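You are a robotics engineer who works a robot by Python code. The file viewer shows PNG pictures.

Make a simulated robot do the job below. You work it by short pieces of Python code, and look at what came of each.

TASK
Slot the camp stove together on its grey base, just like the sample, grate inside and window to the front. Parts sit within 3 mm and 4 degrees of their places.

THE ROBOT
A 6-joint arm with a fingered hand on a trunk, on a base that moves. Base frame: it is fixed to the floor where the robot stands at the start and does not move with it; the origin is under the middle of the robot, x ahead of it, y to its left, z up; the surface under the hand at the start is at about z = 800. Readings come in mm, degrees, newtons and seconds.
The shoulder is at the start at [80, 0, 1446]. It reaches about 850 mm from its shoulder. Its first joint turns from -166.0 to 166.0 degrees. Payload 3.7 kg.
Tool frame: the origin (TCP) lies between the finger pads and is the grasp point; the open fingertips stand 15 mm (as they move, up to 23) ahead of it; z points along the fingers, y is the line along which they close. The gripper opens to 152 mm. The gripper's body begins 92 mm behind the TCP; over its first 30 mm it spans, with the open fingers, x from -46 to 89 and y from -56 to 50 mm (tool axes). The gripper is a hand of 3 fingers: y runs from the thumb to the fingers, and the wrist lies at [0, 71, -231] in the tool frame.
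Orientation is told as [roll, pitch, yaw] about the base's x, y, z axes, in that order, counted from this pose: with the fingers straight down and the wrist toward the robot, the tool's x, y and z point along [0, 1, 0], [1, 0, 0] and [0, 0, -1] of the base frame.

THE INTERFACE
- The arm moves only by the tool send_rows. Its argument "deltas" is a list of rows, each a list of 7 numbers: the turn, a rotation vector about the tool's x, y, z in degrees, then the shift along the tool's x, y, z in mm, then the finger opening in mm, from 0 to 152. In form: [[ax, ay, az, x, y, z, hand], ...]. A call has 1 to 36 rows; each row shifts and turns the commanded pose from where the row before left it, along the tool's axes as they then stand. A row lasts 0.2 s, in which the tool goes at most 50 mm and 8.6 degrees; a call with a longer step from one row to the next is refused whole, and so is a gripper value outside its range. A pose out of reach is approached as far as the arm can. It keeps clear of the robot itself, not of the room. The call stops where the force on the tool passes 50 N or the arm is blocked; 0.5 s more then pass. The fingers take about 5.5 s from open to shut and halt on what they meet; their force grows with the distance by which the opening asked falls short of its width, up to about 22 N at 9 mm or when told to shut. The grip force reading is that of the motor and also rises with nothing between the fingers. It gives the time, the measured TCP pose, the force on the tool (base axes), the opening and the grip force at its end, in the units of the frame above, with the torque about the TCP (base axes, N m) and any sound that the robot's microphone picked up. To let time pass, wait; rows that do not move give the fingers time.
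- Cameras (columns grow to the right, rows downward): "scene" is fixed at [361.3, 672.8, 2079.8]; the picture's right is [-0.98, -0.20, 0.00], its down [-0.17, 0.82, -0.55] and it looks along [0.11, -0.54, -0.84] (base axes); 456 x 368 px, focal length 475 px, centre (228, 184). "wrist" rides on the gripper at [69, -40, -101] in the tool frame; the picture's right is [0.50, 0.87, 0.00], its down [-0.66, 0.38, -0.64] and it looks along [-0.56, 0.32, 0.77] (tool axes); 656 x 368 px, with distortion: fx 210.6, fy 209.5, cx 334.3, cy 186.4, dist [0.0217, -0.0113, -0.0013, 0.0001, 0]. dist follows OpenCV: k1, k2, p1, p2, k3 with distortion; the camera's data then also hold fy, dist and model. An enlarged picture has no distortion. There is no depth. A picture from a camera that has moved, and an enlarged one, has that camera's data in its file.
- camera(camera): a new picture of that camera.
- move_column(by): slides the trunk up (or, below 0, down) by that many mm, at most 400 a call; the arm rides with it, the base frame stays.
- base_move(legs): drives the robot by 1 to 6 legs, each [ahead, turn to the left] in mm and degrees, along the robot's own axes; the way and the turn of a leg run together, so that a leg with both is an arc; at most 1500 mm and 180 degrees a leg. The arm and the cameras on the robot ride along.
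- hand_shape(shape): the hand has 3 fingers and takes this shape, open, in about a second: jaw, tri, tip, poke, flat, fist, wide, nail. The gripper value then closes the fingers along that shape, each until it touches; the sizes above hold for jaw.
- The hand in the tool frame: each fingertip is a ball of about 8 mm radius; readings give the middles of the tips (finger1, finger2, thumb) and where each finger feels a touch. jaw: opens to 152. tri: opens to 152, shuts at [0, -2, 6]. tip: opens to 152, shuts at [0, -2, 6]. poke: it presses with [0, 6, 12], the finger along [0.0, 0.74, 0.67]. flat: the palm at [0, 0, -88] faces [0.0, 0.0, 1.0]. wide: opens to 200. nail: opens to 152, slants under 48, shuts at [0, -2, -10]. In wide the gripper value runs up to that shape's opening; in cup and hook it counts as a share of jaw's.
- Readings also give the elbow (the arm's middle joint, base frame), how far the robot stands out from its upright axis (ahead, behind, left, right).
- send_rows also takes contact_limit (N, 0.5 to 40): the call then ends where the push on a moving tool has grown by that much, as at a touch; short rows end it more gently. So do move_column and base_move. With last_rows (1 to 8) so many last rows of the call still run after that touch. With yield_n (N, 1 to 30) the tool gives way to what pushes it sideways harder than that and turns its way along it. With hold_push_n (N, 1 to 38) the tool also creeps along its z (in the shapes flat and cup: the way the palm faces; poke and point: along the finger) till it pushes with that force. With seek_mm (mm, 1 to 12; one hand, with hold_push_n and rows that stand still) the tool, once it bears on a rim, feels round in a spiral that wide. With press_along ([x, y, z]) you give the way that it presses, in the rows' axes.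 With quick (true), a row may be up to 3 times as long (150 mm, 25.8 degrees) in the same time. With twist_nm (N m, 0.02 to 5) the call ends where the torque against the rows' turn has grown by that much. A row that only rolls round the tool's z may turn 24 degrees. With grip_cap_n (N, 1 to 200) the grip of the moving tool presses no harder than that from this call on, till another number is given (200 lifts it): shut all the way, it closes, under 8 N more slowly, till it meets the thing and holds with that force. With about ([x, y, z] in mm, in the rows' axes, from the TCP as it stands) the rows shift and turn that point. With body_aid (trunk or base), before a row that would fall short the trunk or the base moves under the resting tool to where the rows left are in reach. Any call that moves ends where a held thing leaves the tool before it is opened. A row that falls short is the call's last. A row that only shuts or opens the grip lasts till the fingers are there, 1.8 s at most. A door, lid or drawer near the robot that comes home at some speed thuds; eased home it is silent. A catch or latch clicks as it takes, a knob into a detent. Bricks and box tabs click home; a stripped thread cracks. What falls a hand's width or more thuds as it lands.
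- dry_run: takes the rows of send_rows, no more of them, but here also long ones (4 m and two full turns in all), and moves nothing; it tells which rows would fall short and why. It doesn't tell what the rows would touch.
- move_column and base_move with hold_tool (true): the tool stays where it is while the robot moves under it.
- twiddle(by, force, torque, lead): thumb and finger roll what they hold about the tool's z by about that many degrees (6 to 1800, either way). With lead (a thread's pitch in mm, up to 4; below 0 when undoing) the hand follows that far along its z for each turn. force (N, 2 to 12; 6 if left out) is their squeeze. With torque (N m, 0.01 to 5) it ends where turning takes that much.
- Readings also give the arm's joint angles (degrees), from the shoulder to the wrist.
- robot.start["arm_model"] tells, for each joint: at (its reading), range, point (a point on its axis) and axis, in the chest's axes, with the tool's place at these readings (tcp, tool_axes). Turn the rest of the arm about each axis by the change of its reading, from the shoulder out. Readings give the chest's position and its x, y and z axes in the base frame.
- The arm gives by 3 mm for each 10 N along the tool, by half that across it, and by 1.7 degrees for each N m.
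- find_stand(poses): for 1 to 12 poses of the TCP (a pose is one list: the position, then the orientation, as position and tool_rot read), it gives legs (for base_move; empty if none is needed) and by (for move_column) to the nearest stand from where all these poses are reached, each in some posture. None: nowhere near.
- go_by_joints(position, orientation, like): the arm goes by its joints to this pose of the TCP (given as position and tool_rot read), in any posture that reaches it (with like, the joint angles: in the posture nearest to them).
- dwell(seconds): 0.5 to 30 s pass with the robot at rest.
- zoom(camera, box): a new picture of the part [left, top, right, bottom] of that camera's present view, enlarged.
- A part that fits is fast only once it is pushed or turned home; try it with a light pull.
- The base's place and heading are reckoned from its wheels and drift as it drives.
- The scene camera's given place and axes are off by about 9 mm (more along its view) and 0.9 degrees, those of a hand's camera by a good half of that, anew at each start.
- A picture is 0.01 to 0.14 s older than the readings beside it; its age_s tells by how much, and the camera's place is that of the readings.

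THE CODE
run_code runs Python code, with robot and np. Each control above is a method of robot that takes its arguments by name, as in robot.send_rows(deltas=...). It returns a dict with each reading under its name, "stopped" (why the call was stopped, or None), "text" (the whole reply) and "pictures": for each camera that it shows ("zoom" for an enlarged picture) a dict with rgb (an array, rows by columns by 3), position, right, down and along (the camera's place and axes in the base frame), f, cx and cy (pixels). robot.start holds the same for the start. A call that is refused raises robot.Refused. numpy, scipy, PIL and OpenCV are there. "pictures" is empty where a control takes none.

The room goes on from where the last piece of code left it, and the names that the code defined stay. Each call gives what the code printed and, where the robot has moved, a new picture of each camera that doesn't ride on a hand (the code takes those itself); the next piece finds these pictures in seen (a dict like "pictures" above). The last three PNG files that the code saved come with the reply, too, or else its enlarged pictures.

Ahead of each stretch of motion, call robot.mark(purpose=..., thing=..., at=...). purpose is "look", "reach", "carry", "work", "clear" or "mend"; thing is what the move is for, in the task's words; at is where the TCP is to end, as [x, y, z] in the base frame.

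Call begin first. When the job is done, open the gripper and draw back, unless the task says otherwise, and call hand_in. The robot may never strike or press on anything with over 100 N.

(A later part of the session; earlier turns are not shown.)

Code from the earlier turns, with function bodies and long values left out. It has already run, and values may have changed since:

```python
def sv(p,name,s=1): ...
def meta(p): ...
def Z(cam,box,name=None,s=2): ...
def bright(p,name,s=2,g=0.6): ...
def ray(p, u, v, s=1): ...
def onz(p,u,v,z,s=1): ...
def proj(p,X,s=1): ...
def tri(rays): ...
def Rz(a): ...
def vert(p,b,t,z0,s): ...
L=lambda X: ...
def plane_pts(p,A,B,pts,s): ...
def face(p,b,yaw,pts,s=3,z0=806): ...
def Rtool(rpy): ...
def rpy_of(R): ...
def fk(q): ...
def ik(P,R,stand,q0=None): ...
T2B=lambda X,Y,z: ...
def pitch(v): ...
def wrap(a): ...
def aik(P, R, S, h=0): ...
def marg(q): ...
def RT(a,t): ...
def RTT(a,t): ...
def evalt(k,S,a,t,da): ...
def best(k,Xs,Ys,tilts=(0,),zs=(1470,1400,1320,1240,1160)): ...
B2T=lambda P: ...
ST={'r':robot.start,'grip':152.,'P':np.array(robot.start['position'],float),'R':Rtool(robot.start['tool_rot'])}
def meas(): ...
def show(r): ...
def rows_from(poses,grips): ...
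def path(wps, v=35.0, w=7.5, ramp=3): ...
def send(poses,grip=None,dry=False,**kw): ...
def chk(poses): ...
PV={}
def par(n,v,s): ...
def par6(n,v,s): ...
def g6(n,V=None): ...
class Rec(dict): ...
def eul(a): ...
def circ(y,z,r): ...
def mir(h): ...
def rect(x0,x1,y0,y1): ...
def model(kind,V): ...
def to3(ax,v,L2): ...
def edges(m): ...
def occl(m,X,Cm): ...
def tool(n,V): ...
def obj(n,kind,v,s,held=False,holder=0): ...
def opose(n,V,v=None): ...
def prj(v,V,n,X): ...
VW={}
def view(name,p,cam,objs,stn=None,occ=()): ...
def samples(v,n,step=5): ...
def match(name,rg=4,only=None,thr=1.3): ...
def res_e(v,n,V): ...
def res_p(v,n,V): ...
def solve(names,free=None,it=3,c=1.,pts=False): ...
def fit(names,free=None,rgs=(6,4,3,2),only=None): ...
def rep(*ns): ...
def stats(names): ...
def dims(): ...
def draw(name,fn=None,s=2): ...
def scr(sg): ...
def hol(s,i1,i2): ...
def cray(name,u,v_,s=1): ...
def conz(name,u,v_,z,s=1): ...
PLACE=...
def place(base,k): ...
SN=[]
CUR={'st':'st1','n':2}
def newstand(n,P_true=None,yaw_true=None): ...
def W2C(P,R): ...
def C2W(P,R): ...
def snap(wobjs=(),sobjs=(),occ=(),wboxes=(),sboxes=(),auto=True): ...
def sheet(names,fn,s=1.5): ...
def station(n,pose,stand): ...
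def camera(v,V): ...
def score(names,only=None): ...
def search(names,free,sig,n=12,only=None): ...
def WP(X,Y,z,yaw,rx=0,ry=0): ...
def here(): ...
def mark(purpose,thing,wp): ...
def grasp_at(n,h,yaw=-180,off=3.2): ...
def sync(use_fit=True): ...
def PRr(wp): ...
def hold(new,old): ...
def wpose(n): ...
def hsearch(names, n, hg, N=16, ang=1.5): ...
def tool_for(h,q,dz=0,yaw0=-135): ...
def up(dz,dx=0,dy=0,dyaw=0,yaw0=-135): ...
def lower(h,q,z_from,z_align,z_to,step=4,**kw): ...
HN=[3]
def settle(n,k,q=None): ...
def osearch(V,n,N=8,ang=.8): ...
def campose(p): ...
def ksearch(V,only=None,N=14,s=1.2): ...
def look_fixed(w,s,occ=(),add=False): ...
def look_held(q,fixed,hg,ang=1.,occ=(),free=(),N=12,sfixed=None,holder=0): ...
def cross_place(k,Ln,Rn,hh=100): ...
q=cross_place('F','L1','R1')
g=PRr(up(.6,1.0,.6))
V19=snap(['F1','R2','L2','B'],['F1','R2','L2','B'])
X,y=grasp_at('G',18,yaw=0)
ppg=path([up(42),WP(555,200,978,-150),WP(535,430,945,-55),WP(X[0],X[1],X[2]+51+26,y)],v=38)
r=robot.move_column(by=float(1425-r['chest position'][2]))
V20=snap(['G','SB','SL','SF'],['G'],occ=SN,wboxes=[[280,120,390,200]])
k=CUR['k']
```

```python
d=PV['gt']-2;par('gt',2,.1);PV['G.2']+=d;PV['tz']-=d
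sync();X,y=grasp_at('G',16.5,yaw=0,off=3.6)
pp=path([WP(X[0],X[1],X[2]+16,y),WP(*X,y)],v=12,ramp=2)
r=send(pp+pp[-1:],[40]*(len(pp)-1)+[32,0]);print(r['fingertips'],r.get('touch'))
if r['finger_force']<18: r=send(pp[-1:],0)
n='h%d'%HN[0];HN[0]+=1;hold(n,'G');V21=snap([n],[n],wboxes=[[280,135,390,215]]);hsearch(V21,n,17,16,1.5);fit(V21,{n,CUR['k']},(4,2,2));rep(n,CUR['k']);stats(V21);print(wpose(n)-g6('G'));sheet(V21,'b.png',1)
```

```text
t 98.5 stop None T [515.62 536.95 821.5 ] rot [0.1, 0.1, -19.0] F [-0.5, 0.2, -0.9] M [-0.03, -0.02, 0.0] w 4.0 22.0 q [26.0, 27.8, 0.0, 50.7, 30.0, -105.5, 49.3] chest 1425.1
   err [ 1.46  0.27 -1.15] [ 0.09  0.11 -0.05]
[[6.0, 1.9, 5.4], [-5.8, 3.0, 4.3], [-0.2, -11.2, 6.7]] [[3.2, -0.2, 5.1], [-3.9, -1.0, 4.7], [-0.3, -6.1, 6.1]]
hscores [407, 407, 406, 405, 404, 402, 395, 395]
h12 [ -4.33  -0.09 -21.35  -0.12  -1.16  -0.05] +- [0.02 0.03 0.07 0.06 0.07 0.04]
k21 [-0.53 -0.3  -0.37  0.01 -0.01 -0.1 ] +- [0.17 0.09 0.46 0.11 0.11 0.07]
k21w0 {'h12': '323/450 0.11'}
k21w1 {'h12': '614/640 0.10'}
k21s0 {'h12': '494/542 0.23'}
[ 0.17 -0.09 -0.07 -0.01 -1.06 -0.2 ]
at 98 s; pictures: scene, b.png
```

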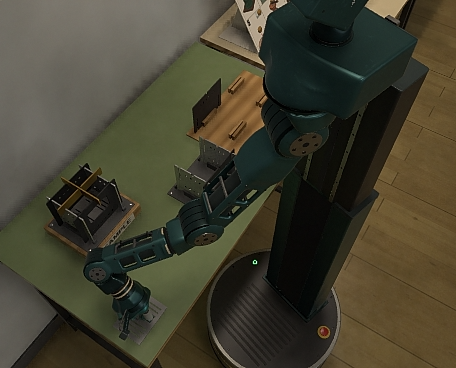

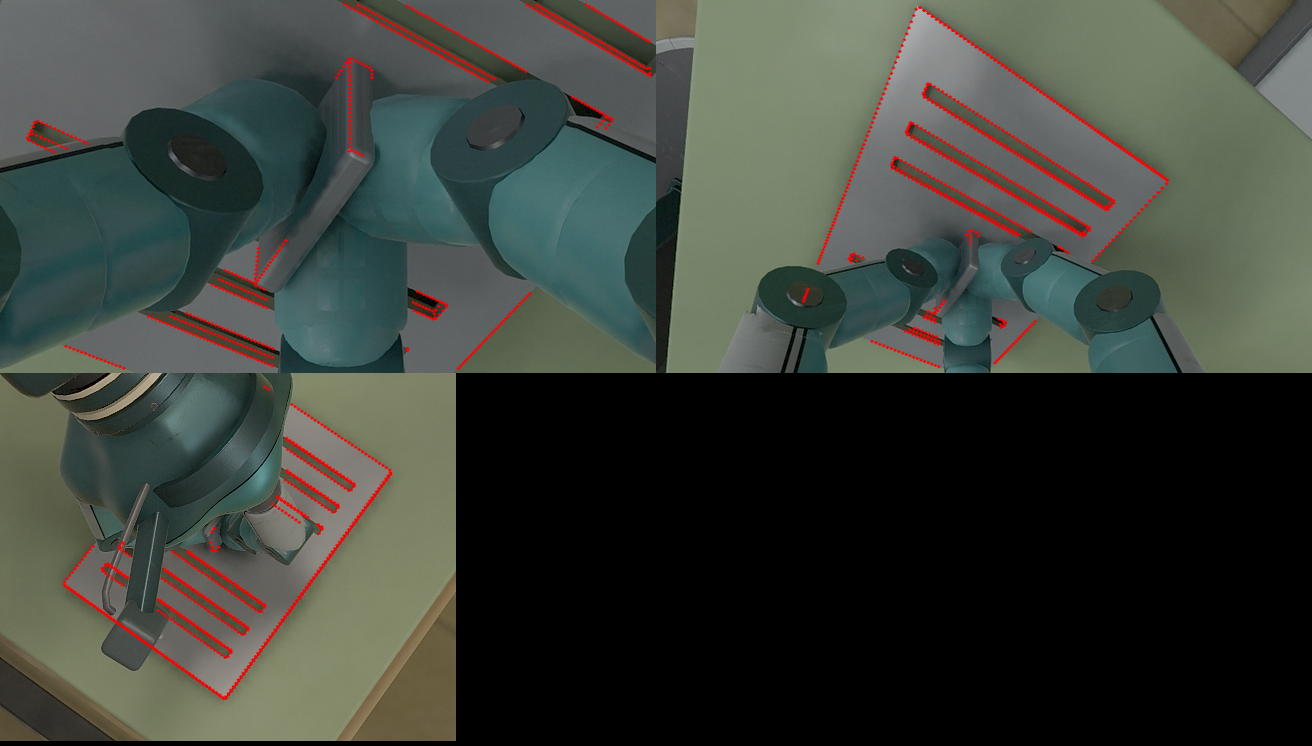

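```python
PLACE['Q']=('grate',[0,0,24.,180]);q=place('B','Q');h=CUR['h'];sync()
yq=q[5]-360
pp=path([up(22,yaw0=0),WP(535,480,895,-32),WP(565,330,972,-112),WP(600,180,978,-168),WP(q[0]-4.5,q[1],968,yq)],v=34,w=7,ramp=4);chk(pp)
d=robot.dry_run(deltas=rows_from(pp,[0]*len(pp))[:36])['text'];print(len(pp),d)
if 'every row is in reach' in d:
    mark('carry','grate',tool_for(h,q));r=send(pp,0);print(r['fingertips'],r.get('touch'))
    for i,v in enumerate(g6('R1')): PV[f'R2.{i}']=v
    V22=look_held(q,['B','R2','L2','F1'],17,ang=3,free=['R2','L2','F1'],N=16)
    for n in('F1','R2','L2'): print(n,g6(n)-place('B',n[0]))
```

```text
[515.1  536.65 829.34] [  26.19   26.95    0.     53.76   30.32 -107.35   50.5   570.73]
[516.84 518.66 873.94] [  29.05   20.33    0.     74.55   36.28 -114.65   66.29  524.57]
[520.99 485.21 893.48] [  34.48   12.72    0.     90.18   41.   -111.72   84.21  478.75]
[527.5  450.37 919.02] [  40.36    6.55    0.    104.15   42.47 -108.3   100.66  430.61]
[535.27 414.62 943.26] [  46.41    1.59    0.    115.75   40.83 -104.57  115.36  386.04]
[544.26 376.37 962.2 ] [  52.81   -2.5     0.    124.82   36.73 -100.88  128.16  348.68]
[554.4  334.03 971.92] [ 59.92  -6.09   0.   130.9   31.07 -96.81 138.77 322.63]
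[565.28 291.23 975.04] [ 66.77  -8.7    0.   134.17  24.11 -92.3  148.83 308.29]
[578.1  242.68 977.18] [ 74.49  -9.5    0.   135.42  16.89 -89.15 158.54 302.74]
[597.47 162.82 976.98] [ 89.27  -6.57   0.   132.61  14.34 -88.34 161.85 315.15]
[612.05  90.85 968.9 ] [102.15  -1.67   0.   125.53  17.72 -87.5  156.86 345.71]
[613.65  82.86 967.94] [103.41  -1.     0.   124.55  18.1  -87.37 156.26 349.84]
32 every row is in reach
fingertips at the last pose, as now bent (base frame): [[599.0, -147.0, 963.0], [603.0, -136.0, 963.0], [614.0, -146.0, 962.0]]
t 105.4 stop None T [616.46  83.68 967.6 ] rot [-0.4, 0.3, 161.0] F [-0.1, 0.0, -1.9] M [-0.01, -0.01, 0.01] w 4.5 22.1 q [103.1, -0.7, 0.0, 124.2, 18.5, -87.2, 156.4] chest 1425.1
   err [ 2.81  0.82 -0.34] [ 0.41 -0.28  0.15]
[[6.0, 1.9, 5.4], [-5.8, 3.0, 4.3], [-0.2, -11.2, 6.7]] [[3.8, 0.4, 5.5], [-4.4, -0.6, 5.1], [-0.3, -6.7, 5.6]]
scores [688, 679, 677, 661, 658, 569, 557, 554]
hscores [1080, 1080, 1079, 1079, 1078, 1078, 1076, 1076]
h13 [ -4.27  -0.04 -21.19  -0.13  -0.89  -0.23] +- [0.02 0.01 0.03 0.04 0.05 0.02]
k22 [-1.26 -0.5  -0.95 -0.04 -0.   -0.1 ] +- [0.05 0.06 0.08 0.02 0.02 0.02]
k22w0 {'h13': '616/641 0.20', 'B': '83/92 0.41', 'R2': '218/225 0.43', 'L2': '30/40 0.16', 'F1': '83/105 0.17'}
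k22w1 {'h13': '577/617 0.15', 'B': '173/186 0.38', 'R2': '323/356 0.32', 'L2': '12/14 0.40', 'F1': '60/78 0.08'}
k22w2 {'h13': '588/623 0.16', 'B': '147/154 0.39', 'R2': '394/428 0.30', 'F1': '132/152 0.08'}
k22w3 {'h13': '492/576 0.16', 'B': '18/26 0.10', 'L2': '71/89 0.17', 'F1': '19/40 0.08'}
k22w4 {'h13': '717/788 0.24', 'B': '65/69 0.40', 'R2': '295/322 0.35', 'F1': '167/212 0.07'}
k22s0 {'h13': '516/576 0.16', 'B': '63/86 0.24', 'R2': '34/53 0.14', 'L2': '259/275 0.08', 'F1': '275/295 0.07'}
k22s1 {'h13': '415/430 0.12', 'B': '159/180 0.20', 'R2': '26/44 0.13', 'L2': '322/346 0.08', 'F1': '343/379 0.07'}
k22s2 {'h13': '432/457 0.12', 'B': '154/170 0.21', 'R2': '33/49 0.21', 'L2': '253/273 0.09', 'F1': '346/379 0.07'}
held - place [   1.43    0.51  118.02   -0.48   -0.59 -360.17]
F1 [-1.98 -0.89  0.14  0.01  0.62 -0.04]
R2 [-0.68 -0.53  0.19 -0.03  0.21  0.24]
L2 [-0.76 -0.3   0.24 -0.03  0.08  0.22]
at 105 s; pictures: scene, b.png
```

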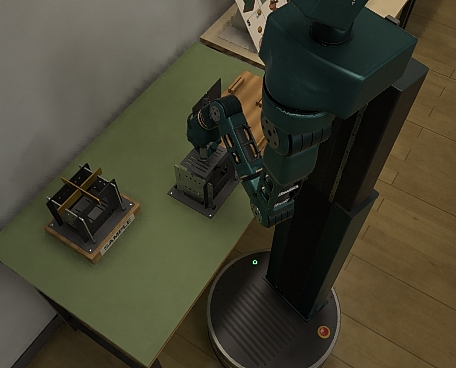

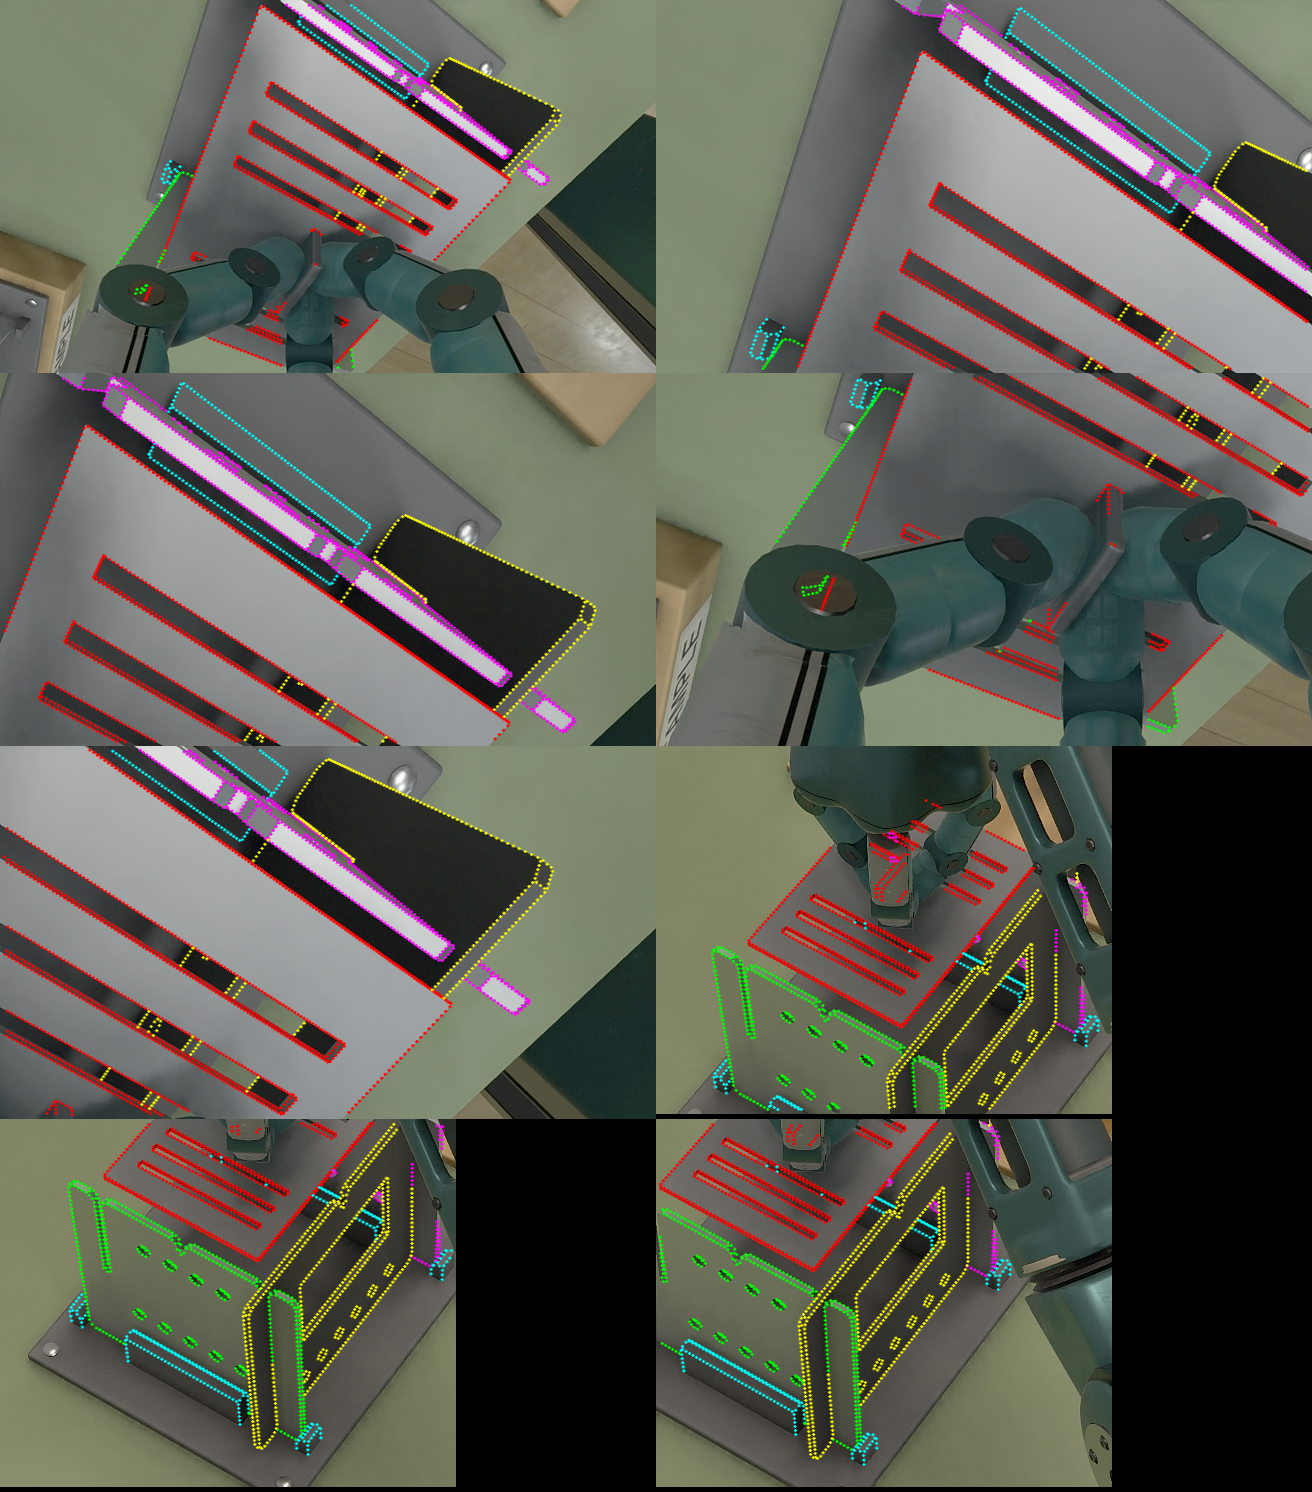

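```python
q=place('B','Q')+[-.5,-.3,0,0,0,0]
r=lower(CUR['h'],q,118,110,12,step=4.8,contact_limit=4)
V23=look_held(q,['B','R2','L2','F1'],17,ang=1)
bright(Z('scene',[168,140,244,201]),'a.png',2)
```

```text
t 110.5 stop None T [612.34  82.95 861.9 ] rot [0.5, 0.8, 161.6] F [-0.3, 0.6, -2.2] M [0.0, -0.01, -0.01] w 5.0 22.1 q [103.4, -6.0, 0.0, 105.8, 20.6, -64.3, 147.0] chest 1425.1
   err [-0.73  0.46  1.32] [-0.38  0.08  0.51]
scores [1208, 1201, 1175, 976, 711, 554, 370, 363]
hscores [510, 509, 508, 508, 508, 508, 507, 506]
h14 [ -4.21  -0.07 -21.07  -0.1   -0.72  -0.35] +- [0.02 0.03 0.05 0.06 0.1  0.04]
k23 [-0.28 -1.46 -1.07 -0.05 -0.04 -0.15] +- [0.01 0.01 0.01 0.01 0.01 0.01]
k23w0 {'h14': '477/501 0.29', 'B': '95/100 0.35', 'R2': '392/419 0.44', 'L2': '80/96 0.15', 'F1': '153/175 0.10'}
k23w1 {'h14': '438/463 0.31', 'B': '142/150 0.28', 'R2': '443/477 0.42', 'L2': '12/14 0.29', 'F1': '109/129 0.13'}
k23w2 {'h14': '297/302 0.34', 'B': '82/91 0.41', 'R2': '446/475 0.27', 'L2': '46/74 0.14', 'F1': '180/200 0.12'}
k23w3 {'h14': '72/83 0.13', 'B': '23/24 0.48', 'L2': '238/447 0.12', 'F1': '88/94 0.16'}
k23w4 {'h14': '280/285 0.36', 'B': '30/37 0.27', 'R2': '320/348 0.29', 'L2': '126/201 0.13', 'F1': '259/293 0.11'}
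k23s0 {'h14': '52/88 0.27', 'B': '117/124 0.23', 'R2': '17/55 0.44', 'L2': '319/344 0.09', 'F1': '256/297 0.07'}
k23s1 {'h14': '51/91 0.28', 'B': '125/133 0.20', 'R2': '5/8 0.08', 'L2': '318/346 0.08', 'F1': '266/303 0.07'}
k23s2 {'h14': '53/91 0.30', 'B': '110/119 0.16', 'R2': '9/14 0.10', 'L2': '281/301 0.09', 'F1': '271/306 0.08'}
held - place [  -1.11   -1.08   12.38    0.45    0.11 -359.76]
at 110 s; pictures: scene, b.png, a.png
```

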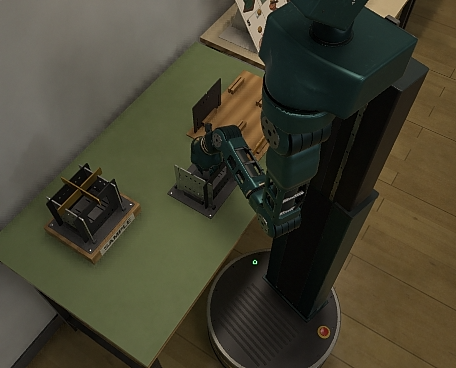

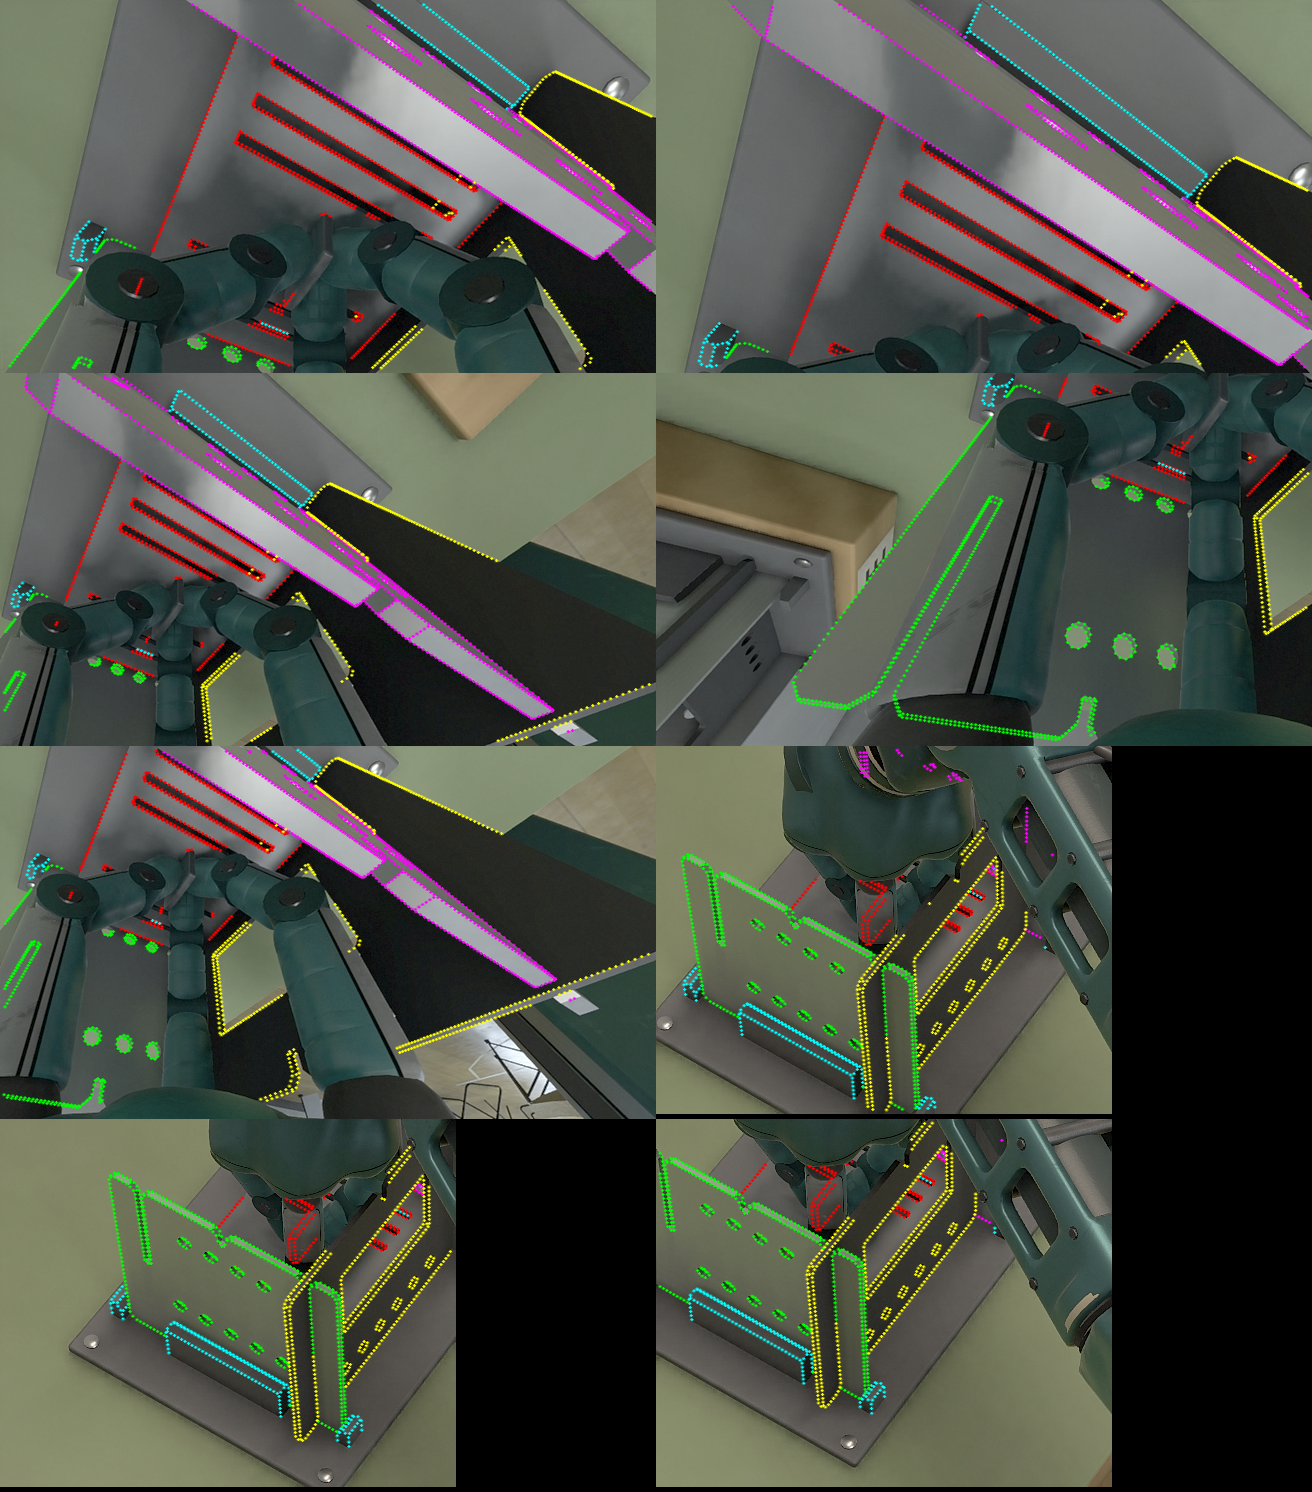

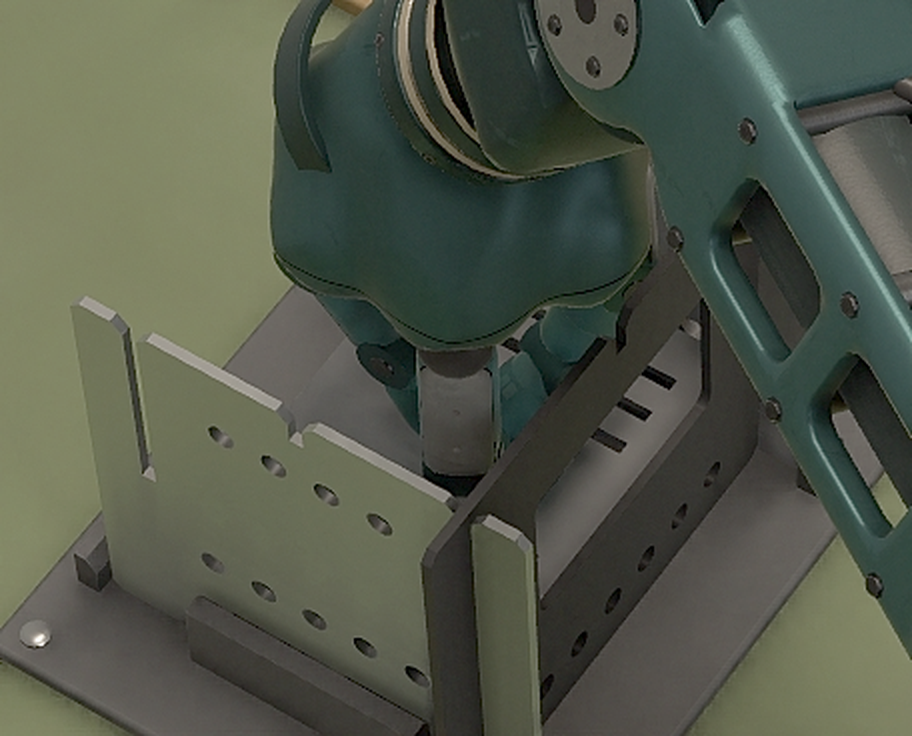

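```python
q=place('B','Q')+[-.3,-.1,0,0,0,0]
r=lower(CUR['h'],q,12.4,6,-1.0,step=2.5,contact_limit=4)
V24=look_held(q,['B','R2','L2','F1'],17,ang=1)
```

```text
t 112.5 stop stopped in row 6: the force on the tool changed by as much as was asked; the commanded pose now lies on the row's line, as far along as the tool got T [613.84  83.53 850.3 ] rot [0.1, 0.5, 161.1] F [-0.3, 0.0, 1.0] M [-0.01, 0.02, 0.03] w 5.0 21.9 q [103.2, -5.7, 0.0, 103.1, 20.8, -62.2, 147.0] chest 1425.1
   err [0. 0. 0.] [0. 0. 0.]
scores [790, 533, 503, 461, 386, 320, 267, 254]
hscores [336, 336, 335, 334, 333, 333, 333, 333]
h15 [ -4.22  -0.04 -20.94  -0.11  -0.6   -0.36] +- [0.03 0.04 0.06 0.07 0.11 0.06]
k24 [-0.91 -1.15 -0.71 -0.05 -0.09 -0.21] +- [0.02 0.01 0.01 0.01 0.01 0.01]
k24w0 {'h15': '249/281 0.15', 'B': '69/75 0.19', 'R2': '198/286 0.89', 'L2': '44/49 0.07', 'F1': '97/113 0.16'}
k24w1 {'h15': '146/159 0.17', 'B': '143/151 0.26', 'R2': '281/404 1.07', 'F1': '107/118 0.23'}
k24w2 {'h15': '122/127 0.20', 'B': '82/92 0.35', 'R2': '443/537 0.52', 'L2': '68/129 0.09', 'F1': '169/186 0.07'}
k24w3 {'h15': '65/73 0.18', 'L2': '199/367 0.12', 'F1': '11/15 0.31'}
k24w4 {'h15': '112/114 0.24', 'B': '28/35 0.25', 'R2': '393/451 0.42', 'L2': '115/198 0.13', 'F1': '267/344 0.12'}
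k24s0 {'h15': '64/96 0.17', 'B': '123/129 0.20', 'R2': '6/7 0.39', 'L2': '307/338 0.09', 'F1': '250/287 0.07'}
k24s1 {'h15': '5/5 0.06', 'R2': '55/116 0.45', 'L2': '45/48 0.07', 'F1': '23/28 0.07'}
k24s2 {'h15': '70/96 0.19', 'B': '109/114 0.16', 'R2': '8/11 0.32', 'L2': '282/301 0.08', 'F1': '258/295 0.07'}
held - place [  -0.52   -0.34    1.25    0.05   -0.02 -360.32]
at 112 s; pictures: scene, b.png
```

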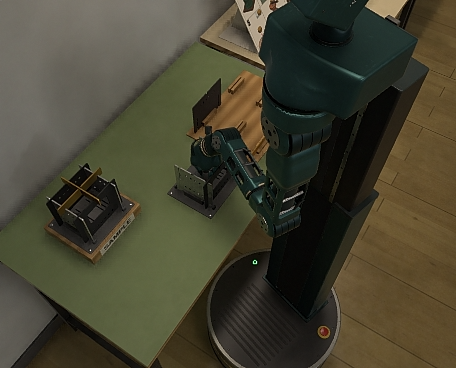

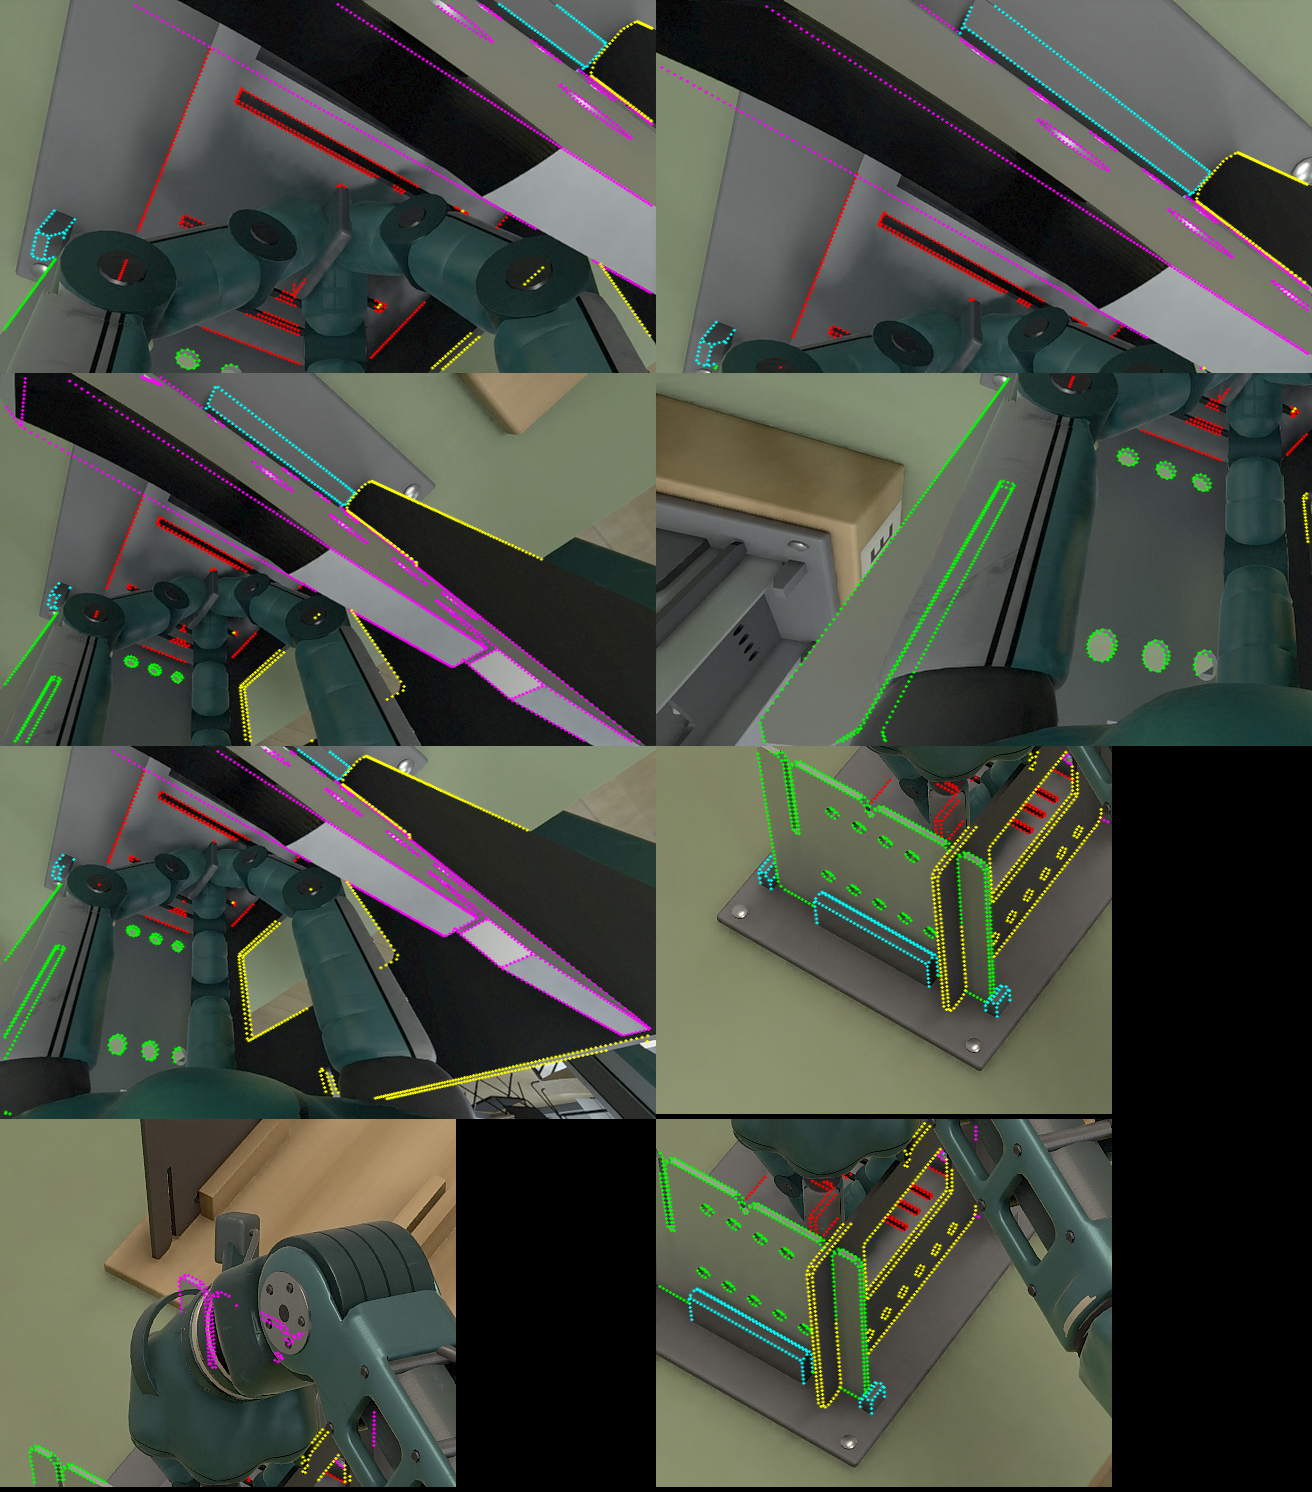

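```python
qg=wpose(CUR['h']);sync();X,y=grasp_at('bb',112)
pp=path([up(60),up(118),WP(680,-5,985,y),WP(X[0],X[1]+20,972,y),WP(X[0],X[1],957,y)],v=32);chk(pp)
test=pp+[PRr(WP(X[0],X[1],940,y)),PRr(WP(X[0],X[1],921,y))]
d=robot.dry_run(deltas=rows_from(test,[40]*len(test)))['text'];print(d);chk(test[-1:])
if 'every row is in reach' in d:
    robot.mark(purpose='clear',thing='grate',at=[float(v) for v in ST['P']+[0,0,118]])
    r=send([(ST['P'],ST['R'])],27)
    mark('reach','black back wall',WP(*X,y))
    r=send(pp,[27 if (p[2]<950 and i<10) else 40 for i,(p,_) in enumerate(pp)])
    settle('Q1','Q',qg)
    V25=look_fixed(['bb','B','R2','b1'],['bb'],occ=['L2','F1','Q1']);print(tool(CUR['k'],PV)[0],grasp_at('bb',112))
```

```text
[612.92  82.37 860.04] [103.67  -5.86   0.   105.22  20.53 -64.03 147.64 426.65]
[612.92  82.37 943.63] [103.67  -3.16   0.   121.    18.59 -81.46 154.09 364.66]
[654.01  29.97 983.29] [108.45   9.67   0.   114.82  21.06 -89.54 152.6  389.76]
[713.97 -42.33 983.5 ] [112.47  23.66   0.    93.36  23.41 -84.04 146.59 468.37]
[ 769.67 -116.86  973.17] [115.57  39.57   0.    62.29  26.43 -71.51 137.36 553.94]
[ 772.34 -142.24  956.95] [117.53  44.1    0.    49.89  28.82 -65.43 131.59 577.34]
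every row is in reach
fingertips at the last pose, as now bent (base frame): [[667.0, -414.0, 915.0], [671.0, -402.0, 915.0], [682.0, -413.0, 915.0]]
[ 772.34 -142.23  920.95] [117.52  45.84   0.    38.47  31.49 -57.05 126.05 593.06]
[ 772.34 -142.23  920.95] [117.52  45.84   0.    38.47  31.49 -57.05 126.05 593.06]
t 114.0 stop None T [613.87  83.43 850.1 ] rot [0.1, 0.5, 161.1] F [0.5, -0.2, -0.1] M [0.0, -0.02, 0.02] w 27.9 0.0 q [103.2, -5.7, 0.0, 103.1, 20.8, -62.2, 147.0] chest 1425.1
   err [0.95 1.06 0.51] [0.05 0.09 0.21]
t 117.5 stop None T [ 772.52 -141.77  956.1 ] rot [0.0, -0.1, 161.0] F [-0.7, -0.1, 0.1] M [0.01, 0.03, 0.02] w 40.5 0.0 q [117.1, 44.5, 0.0, 49.0, 28.9, -65.1, 131.5] chest 1425.1
   err [ 0.18  0.46 -0.85] [-0.01  0.11  0.14]
scores [549, 549, 549, 548, 548, 548, 547, 547]
k25w0 {'bb': '250/271 0.11', 'B': '7/7 0.19', 'b1': '63/66 0.12'}
k25w1 {'bb': '57/79 0.17', 'B': '159/171 0.27', 'R2': '78/92 0.21'}
k25w2 {'B': '70/85 0.37', 'R2': '243/279 0.20'}
k25w3 {'b1': '127/134 0.09'}
k25s0 {}
k25 [ 0.24 -0.35 -1.24  0.12 -0.01 -0.13] +- [0.02 0.05 0.06 0.01 0.01 0.01]
[ 773.26 -150.33  954.91] (array([ 772.84, -150.43,  923.89]), np.float64(-179.33789988360232))
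at 118 s; pictures: scene, b.png
```

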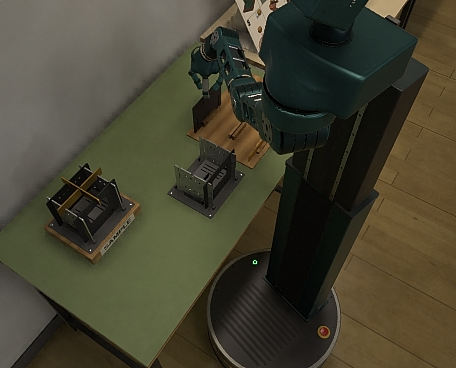

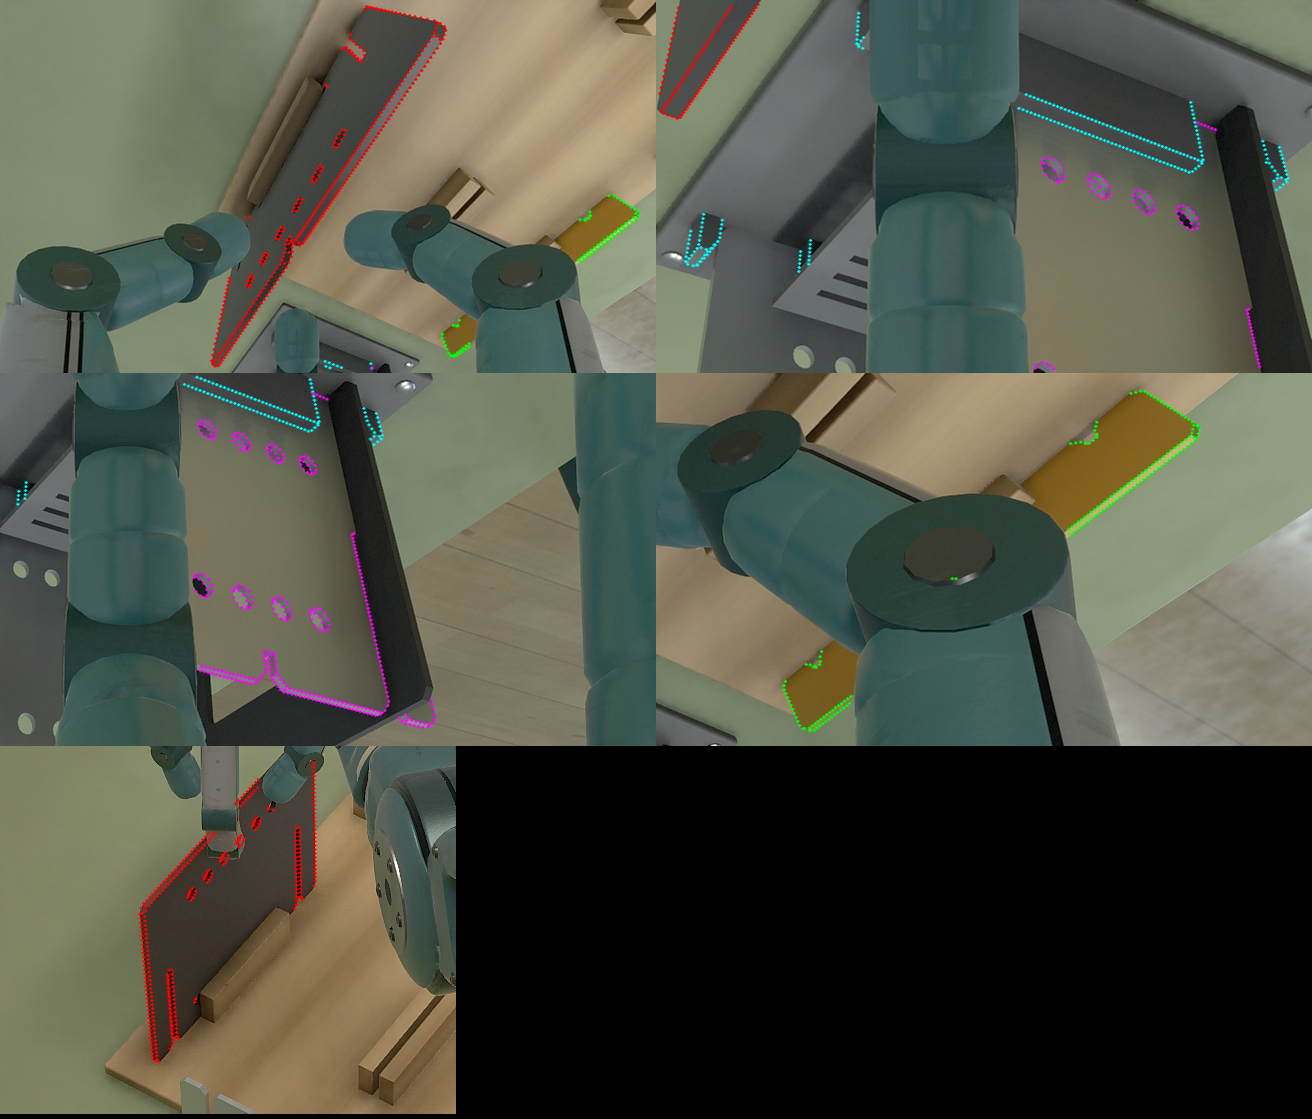

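```python
sync();X,y=grasp_at('bb',112.5,off=3.4)
pp=path([WP(X[0],X[1],X[2]+18,y),WP(*X,y)],v=14,ramp=2)
r=send(pp+pp[-1:],[40]*(len(pp)-1)+[32,0]);print(r['fingertips'],r.get('touch'))
if r['finger_force']<18: r=send(pp[-1:],0)
CUR['h']='bb';V26=look_held(g6('bb'),['B','R2','b1'],112,occ=['L2','F1','Q1'],sfixed=[],holder=22)
Vs=snap([],['B','L2','R2','F1','Q1']);fit(Vs,{'Q1'},(3,2));stats(Vs);print(g6('Q1')-place('B','Q'));CUR['k']=VW[V26[0]]['stn']
```

```text
t 120.6 stop None T [ 772.78 -140.49  924.8 ] rot [0.0, 0.0, 161.0] F [0.2, 0.9, -0.3] M [-0.03, 0.01, -0.01] w 3.2 22.1 q [117.2, 45.3, 0.0, 40.7, 31.0, -58.6, 127.1] chest 1425.1
   err [0.63 1.75 0.46] [-0.    0.01  0.14]
[[4.6, 2.1, 4.9], [-4.9, 3.7, 4.6], [-0.5, -10.3, 6.2]] [None, None, [-0.7, -5.9, 6.4]]
scores [418, 417, 417, 417, 416, 416, 416, 416]
hscores [227, 162, 130, 118, 113, 112, 110, 85]
h16 [  -3.69    0.21 -119.32   -0.05    0.38  179.97] +- [0.11 0.08 0.1  0.05 0.05 0.03]
k26 [-1.08 -1.57 -0.03  0.03  0.   -0.09] +- [0.06 0.08 0.12 0.02 0.03 0.01]
k26w0 {'h16': '206/212 0.07', 'B': '23/29 0.38', 'b1': '86/97 0.10'}
k26w1 {'h16': '87/93 0.15', 'B': '160/173 0.34', 'R2': '72/85 0.29'}
k26w2 {'B': '68/81 0.42', 'R2': '223/256 0.22'}
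k26w3 {'b1': '231/258 0.08'}
k26s0 {'h16': '222/265 0.11'}
held - place [-0.1   0.06 -0.08 -0.01  0.36  0.02]
k27s0 {'B': '156/165 0.19', 'L2': '291/346 0.09', 'R2': '113/156 0.18', 'F1': '362/391 0.07', 'Q1': '254/261 0.19'}
k27s1 {'B': '140/147 0.21', 'L2': '294/346 0.09', 'R2': '34/49 0.33', 'F1': '329/362 0.06', 'Q1': '254/261 0.19'}
k27s2 {'B': '35/38 0.17', 'L2': '133/158 0.07', 'R2': '272/335 0.13', 'F1': '255/282 0.07', 'Q1': '256/261 0.20'}
k27s3 {'B': '126/136 0.20', 'L2': '235/288 0.09', 'R2': '178/237 0.12', 'F1': '335/369 0.07', 'Q1': '225/231 0.22'}
[  -0.08   -0.69    0.92    0.02   -0.03 -360.27]
at 121 s; pictures: scene, b.png
```

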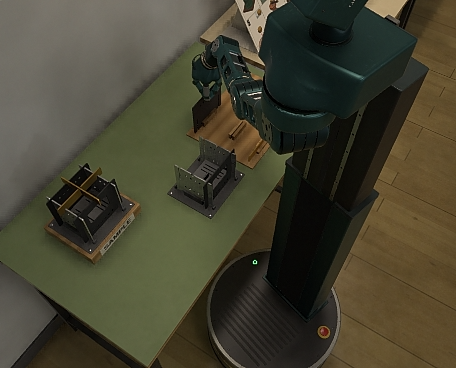

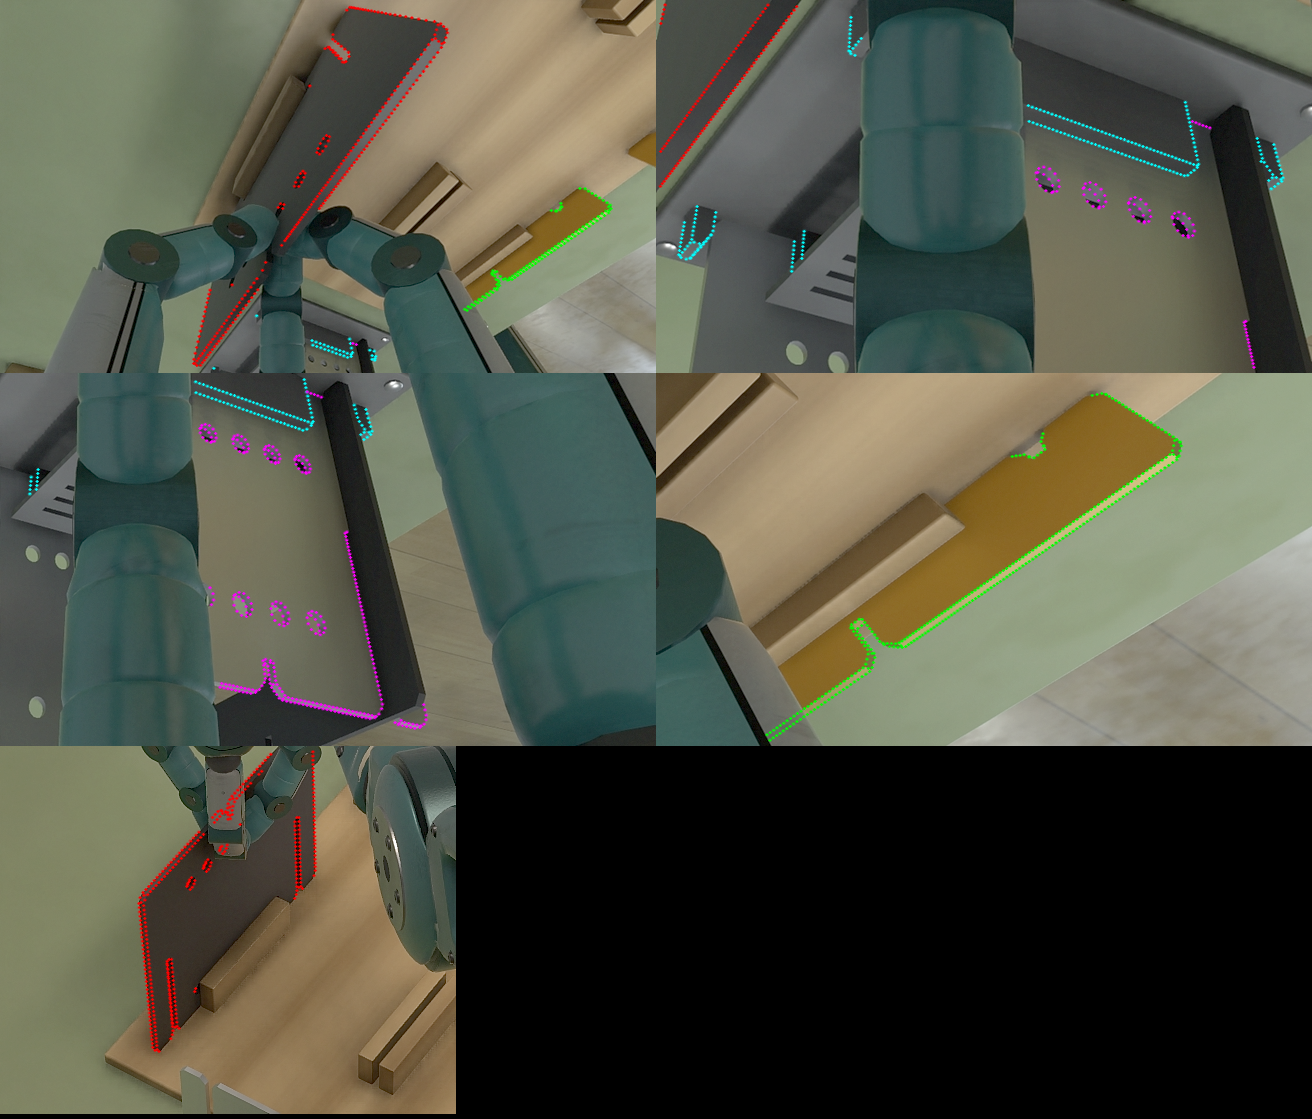

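```python
sync();q=cross_place('K','L2','R2');h=CUR['h'];print(q-place('B','K'))
pp=path([up(34),up(135,-25,50),tool_for(h,q+[35,-85,0,0,0,0],155),tool_for(h,q,146)],v=30,ramp=4);chk(pp)
d=robot.dry_run(deltas=rows_from(pp,[0]*len(pp)))['text'];print(d)
if 'every row is in reach' in d:
    mark('carry','black back wall',tool_for(h,q));r=send(pp,0)
    V28=look_held(q,['B','R2','L2','F1'],112,ang=2,occ=['Q1'],N=24)
```

```text
[-0.78  0.03  0.    0.    0.    0.03]
[ 771.7  -142.06  932.11] [117.57  44.68   0.    43.28  30.39 -60.26 128.17 587.13]
[ 768.02 -134.68  997.02] [117.23  42.26   0.    62.25  26.91 -74.64 137.07 554.  ]
[ 743.46  -85.73 1062.54] [114.66  36.79   0.    87.98  24.53 -91.92 148.   485.75]
[ 703.91   -8.87 1077.54] [ 109.53   27.23    0.    110.51   22.38 -101.97  156.8   406.64]
[ 671.11   64.56 1072.82] [ 101.82   18.52    0.    125.26   18.06 -105.94  163.66  346.85]
[ 662.85   84.54 1068.75] [  99.13   16.02    0.    128.33   16.36 -106.02  165.4   333.72]
every row is in reach
fingertips at the last pose, as now bent (base frame): [[645.0, -162.0, 1065.0], [648.0, -153.0, 1065.0], [660.0, -162.0, 1064.0]]
t 124.1 stop None T [ 664.58   85.55 1069.4 ] rot [-0.2, 0.6, 161.1] F [-0.3, 0.6, -1.6] M [0.0, 0.0, -0.04] w 2.9 22.3 q [98.7, 16.3, 0.0, 128.3, 16.3, -106.0, 165.6] chest 1425.1
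   err [1.73 1.01 0.65] [ 0.16 -0.21  0.19]
scores [715, 714, 714, 714, 712, 673, 509, 452]
hscores [1060, 1058, 1053, 1053, 267, 227, 225, 224]
h17 [  -1.55    1.8  -119.24   -0.9     1.48  179.93] +- [0.01 0.02 0.04 0.01 0.01 0.01]
k28 [-1.15 -0.36 -0.34 -0.21 -0.09 -0.26] +- [0.04 0.04 0.04 0.01 0.01 0.01]
k28w0 {'h17': '264/287 0.19', 'B': '23/33 0.26', 'R2': '77/83 0.43', 'L2': '46/60 0.29', 'F1': '130/143 0.10'}
k28w1 {'h17': '274/295 0.08', 'B': '58/64 0.11', 'R2': '135/147 0.40', 'L2': '26/34 0.24', 'F1': '100/103 0.11'}
k28w2 {'h17': '301/324 0.08', 'B': '33/36 0.08', 'R2': '227/243 0.38', 'F1': '119/130 0.11'}
k28w3 {'h17': '362/372 0.11', 'B': '47/51 0.20', 'L2': '218/234 0.23', 'F1': '86/92 0.15'}
k28w4 {'h17': '295/305 0.08', 'B': '5/7 0.91', 'R2': '92/101 0.47', 'F1': '325/343 0.10'}
k28s0 {'h17': '349/401 0.10', 'B': '14/20 0.16', 'R2': '165/197 0.14', 'L2': '63/73 0.08', 'F1': '47/62 0.07'}
k28s1 {'h17': '113/117 0.13', 'B': '135/148 0.19', 'R2': '56/75 0.28', 'L2': '298/337 0.10', 'F1': '316/369 0.06'}
k28s2 {'h17': '331/373 0.13', 'B': '14/28 0.11', 'R2': '162/208 0.10', 'L2': '142/160 0.08', 'F1': '127/169 0.08'}
k28s3 {'h17': '23/24 0.05', 'B': '125/142 0.20', 'R2': '42/59 0.28', 'L2': '244/290 0.08', 'F1': '321/369 0.06'}
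held - place [ -0.91  -1.11 146.39  -0.92   0.81  -0.11]
at 124 s; pictures: scene, b.png
```

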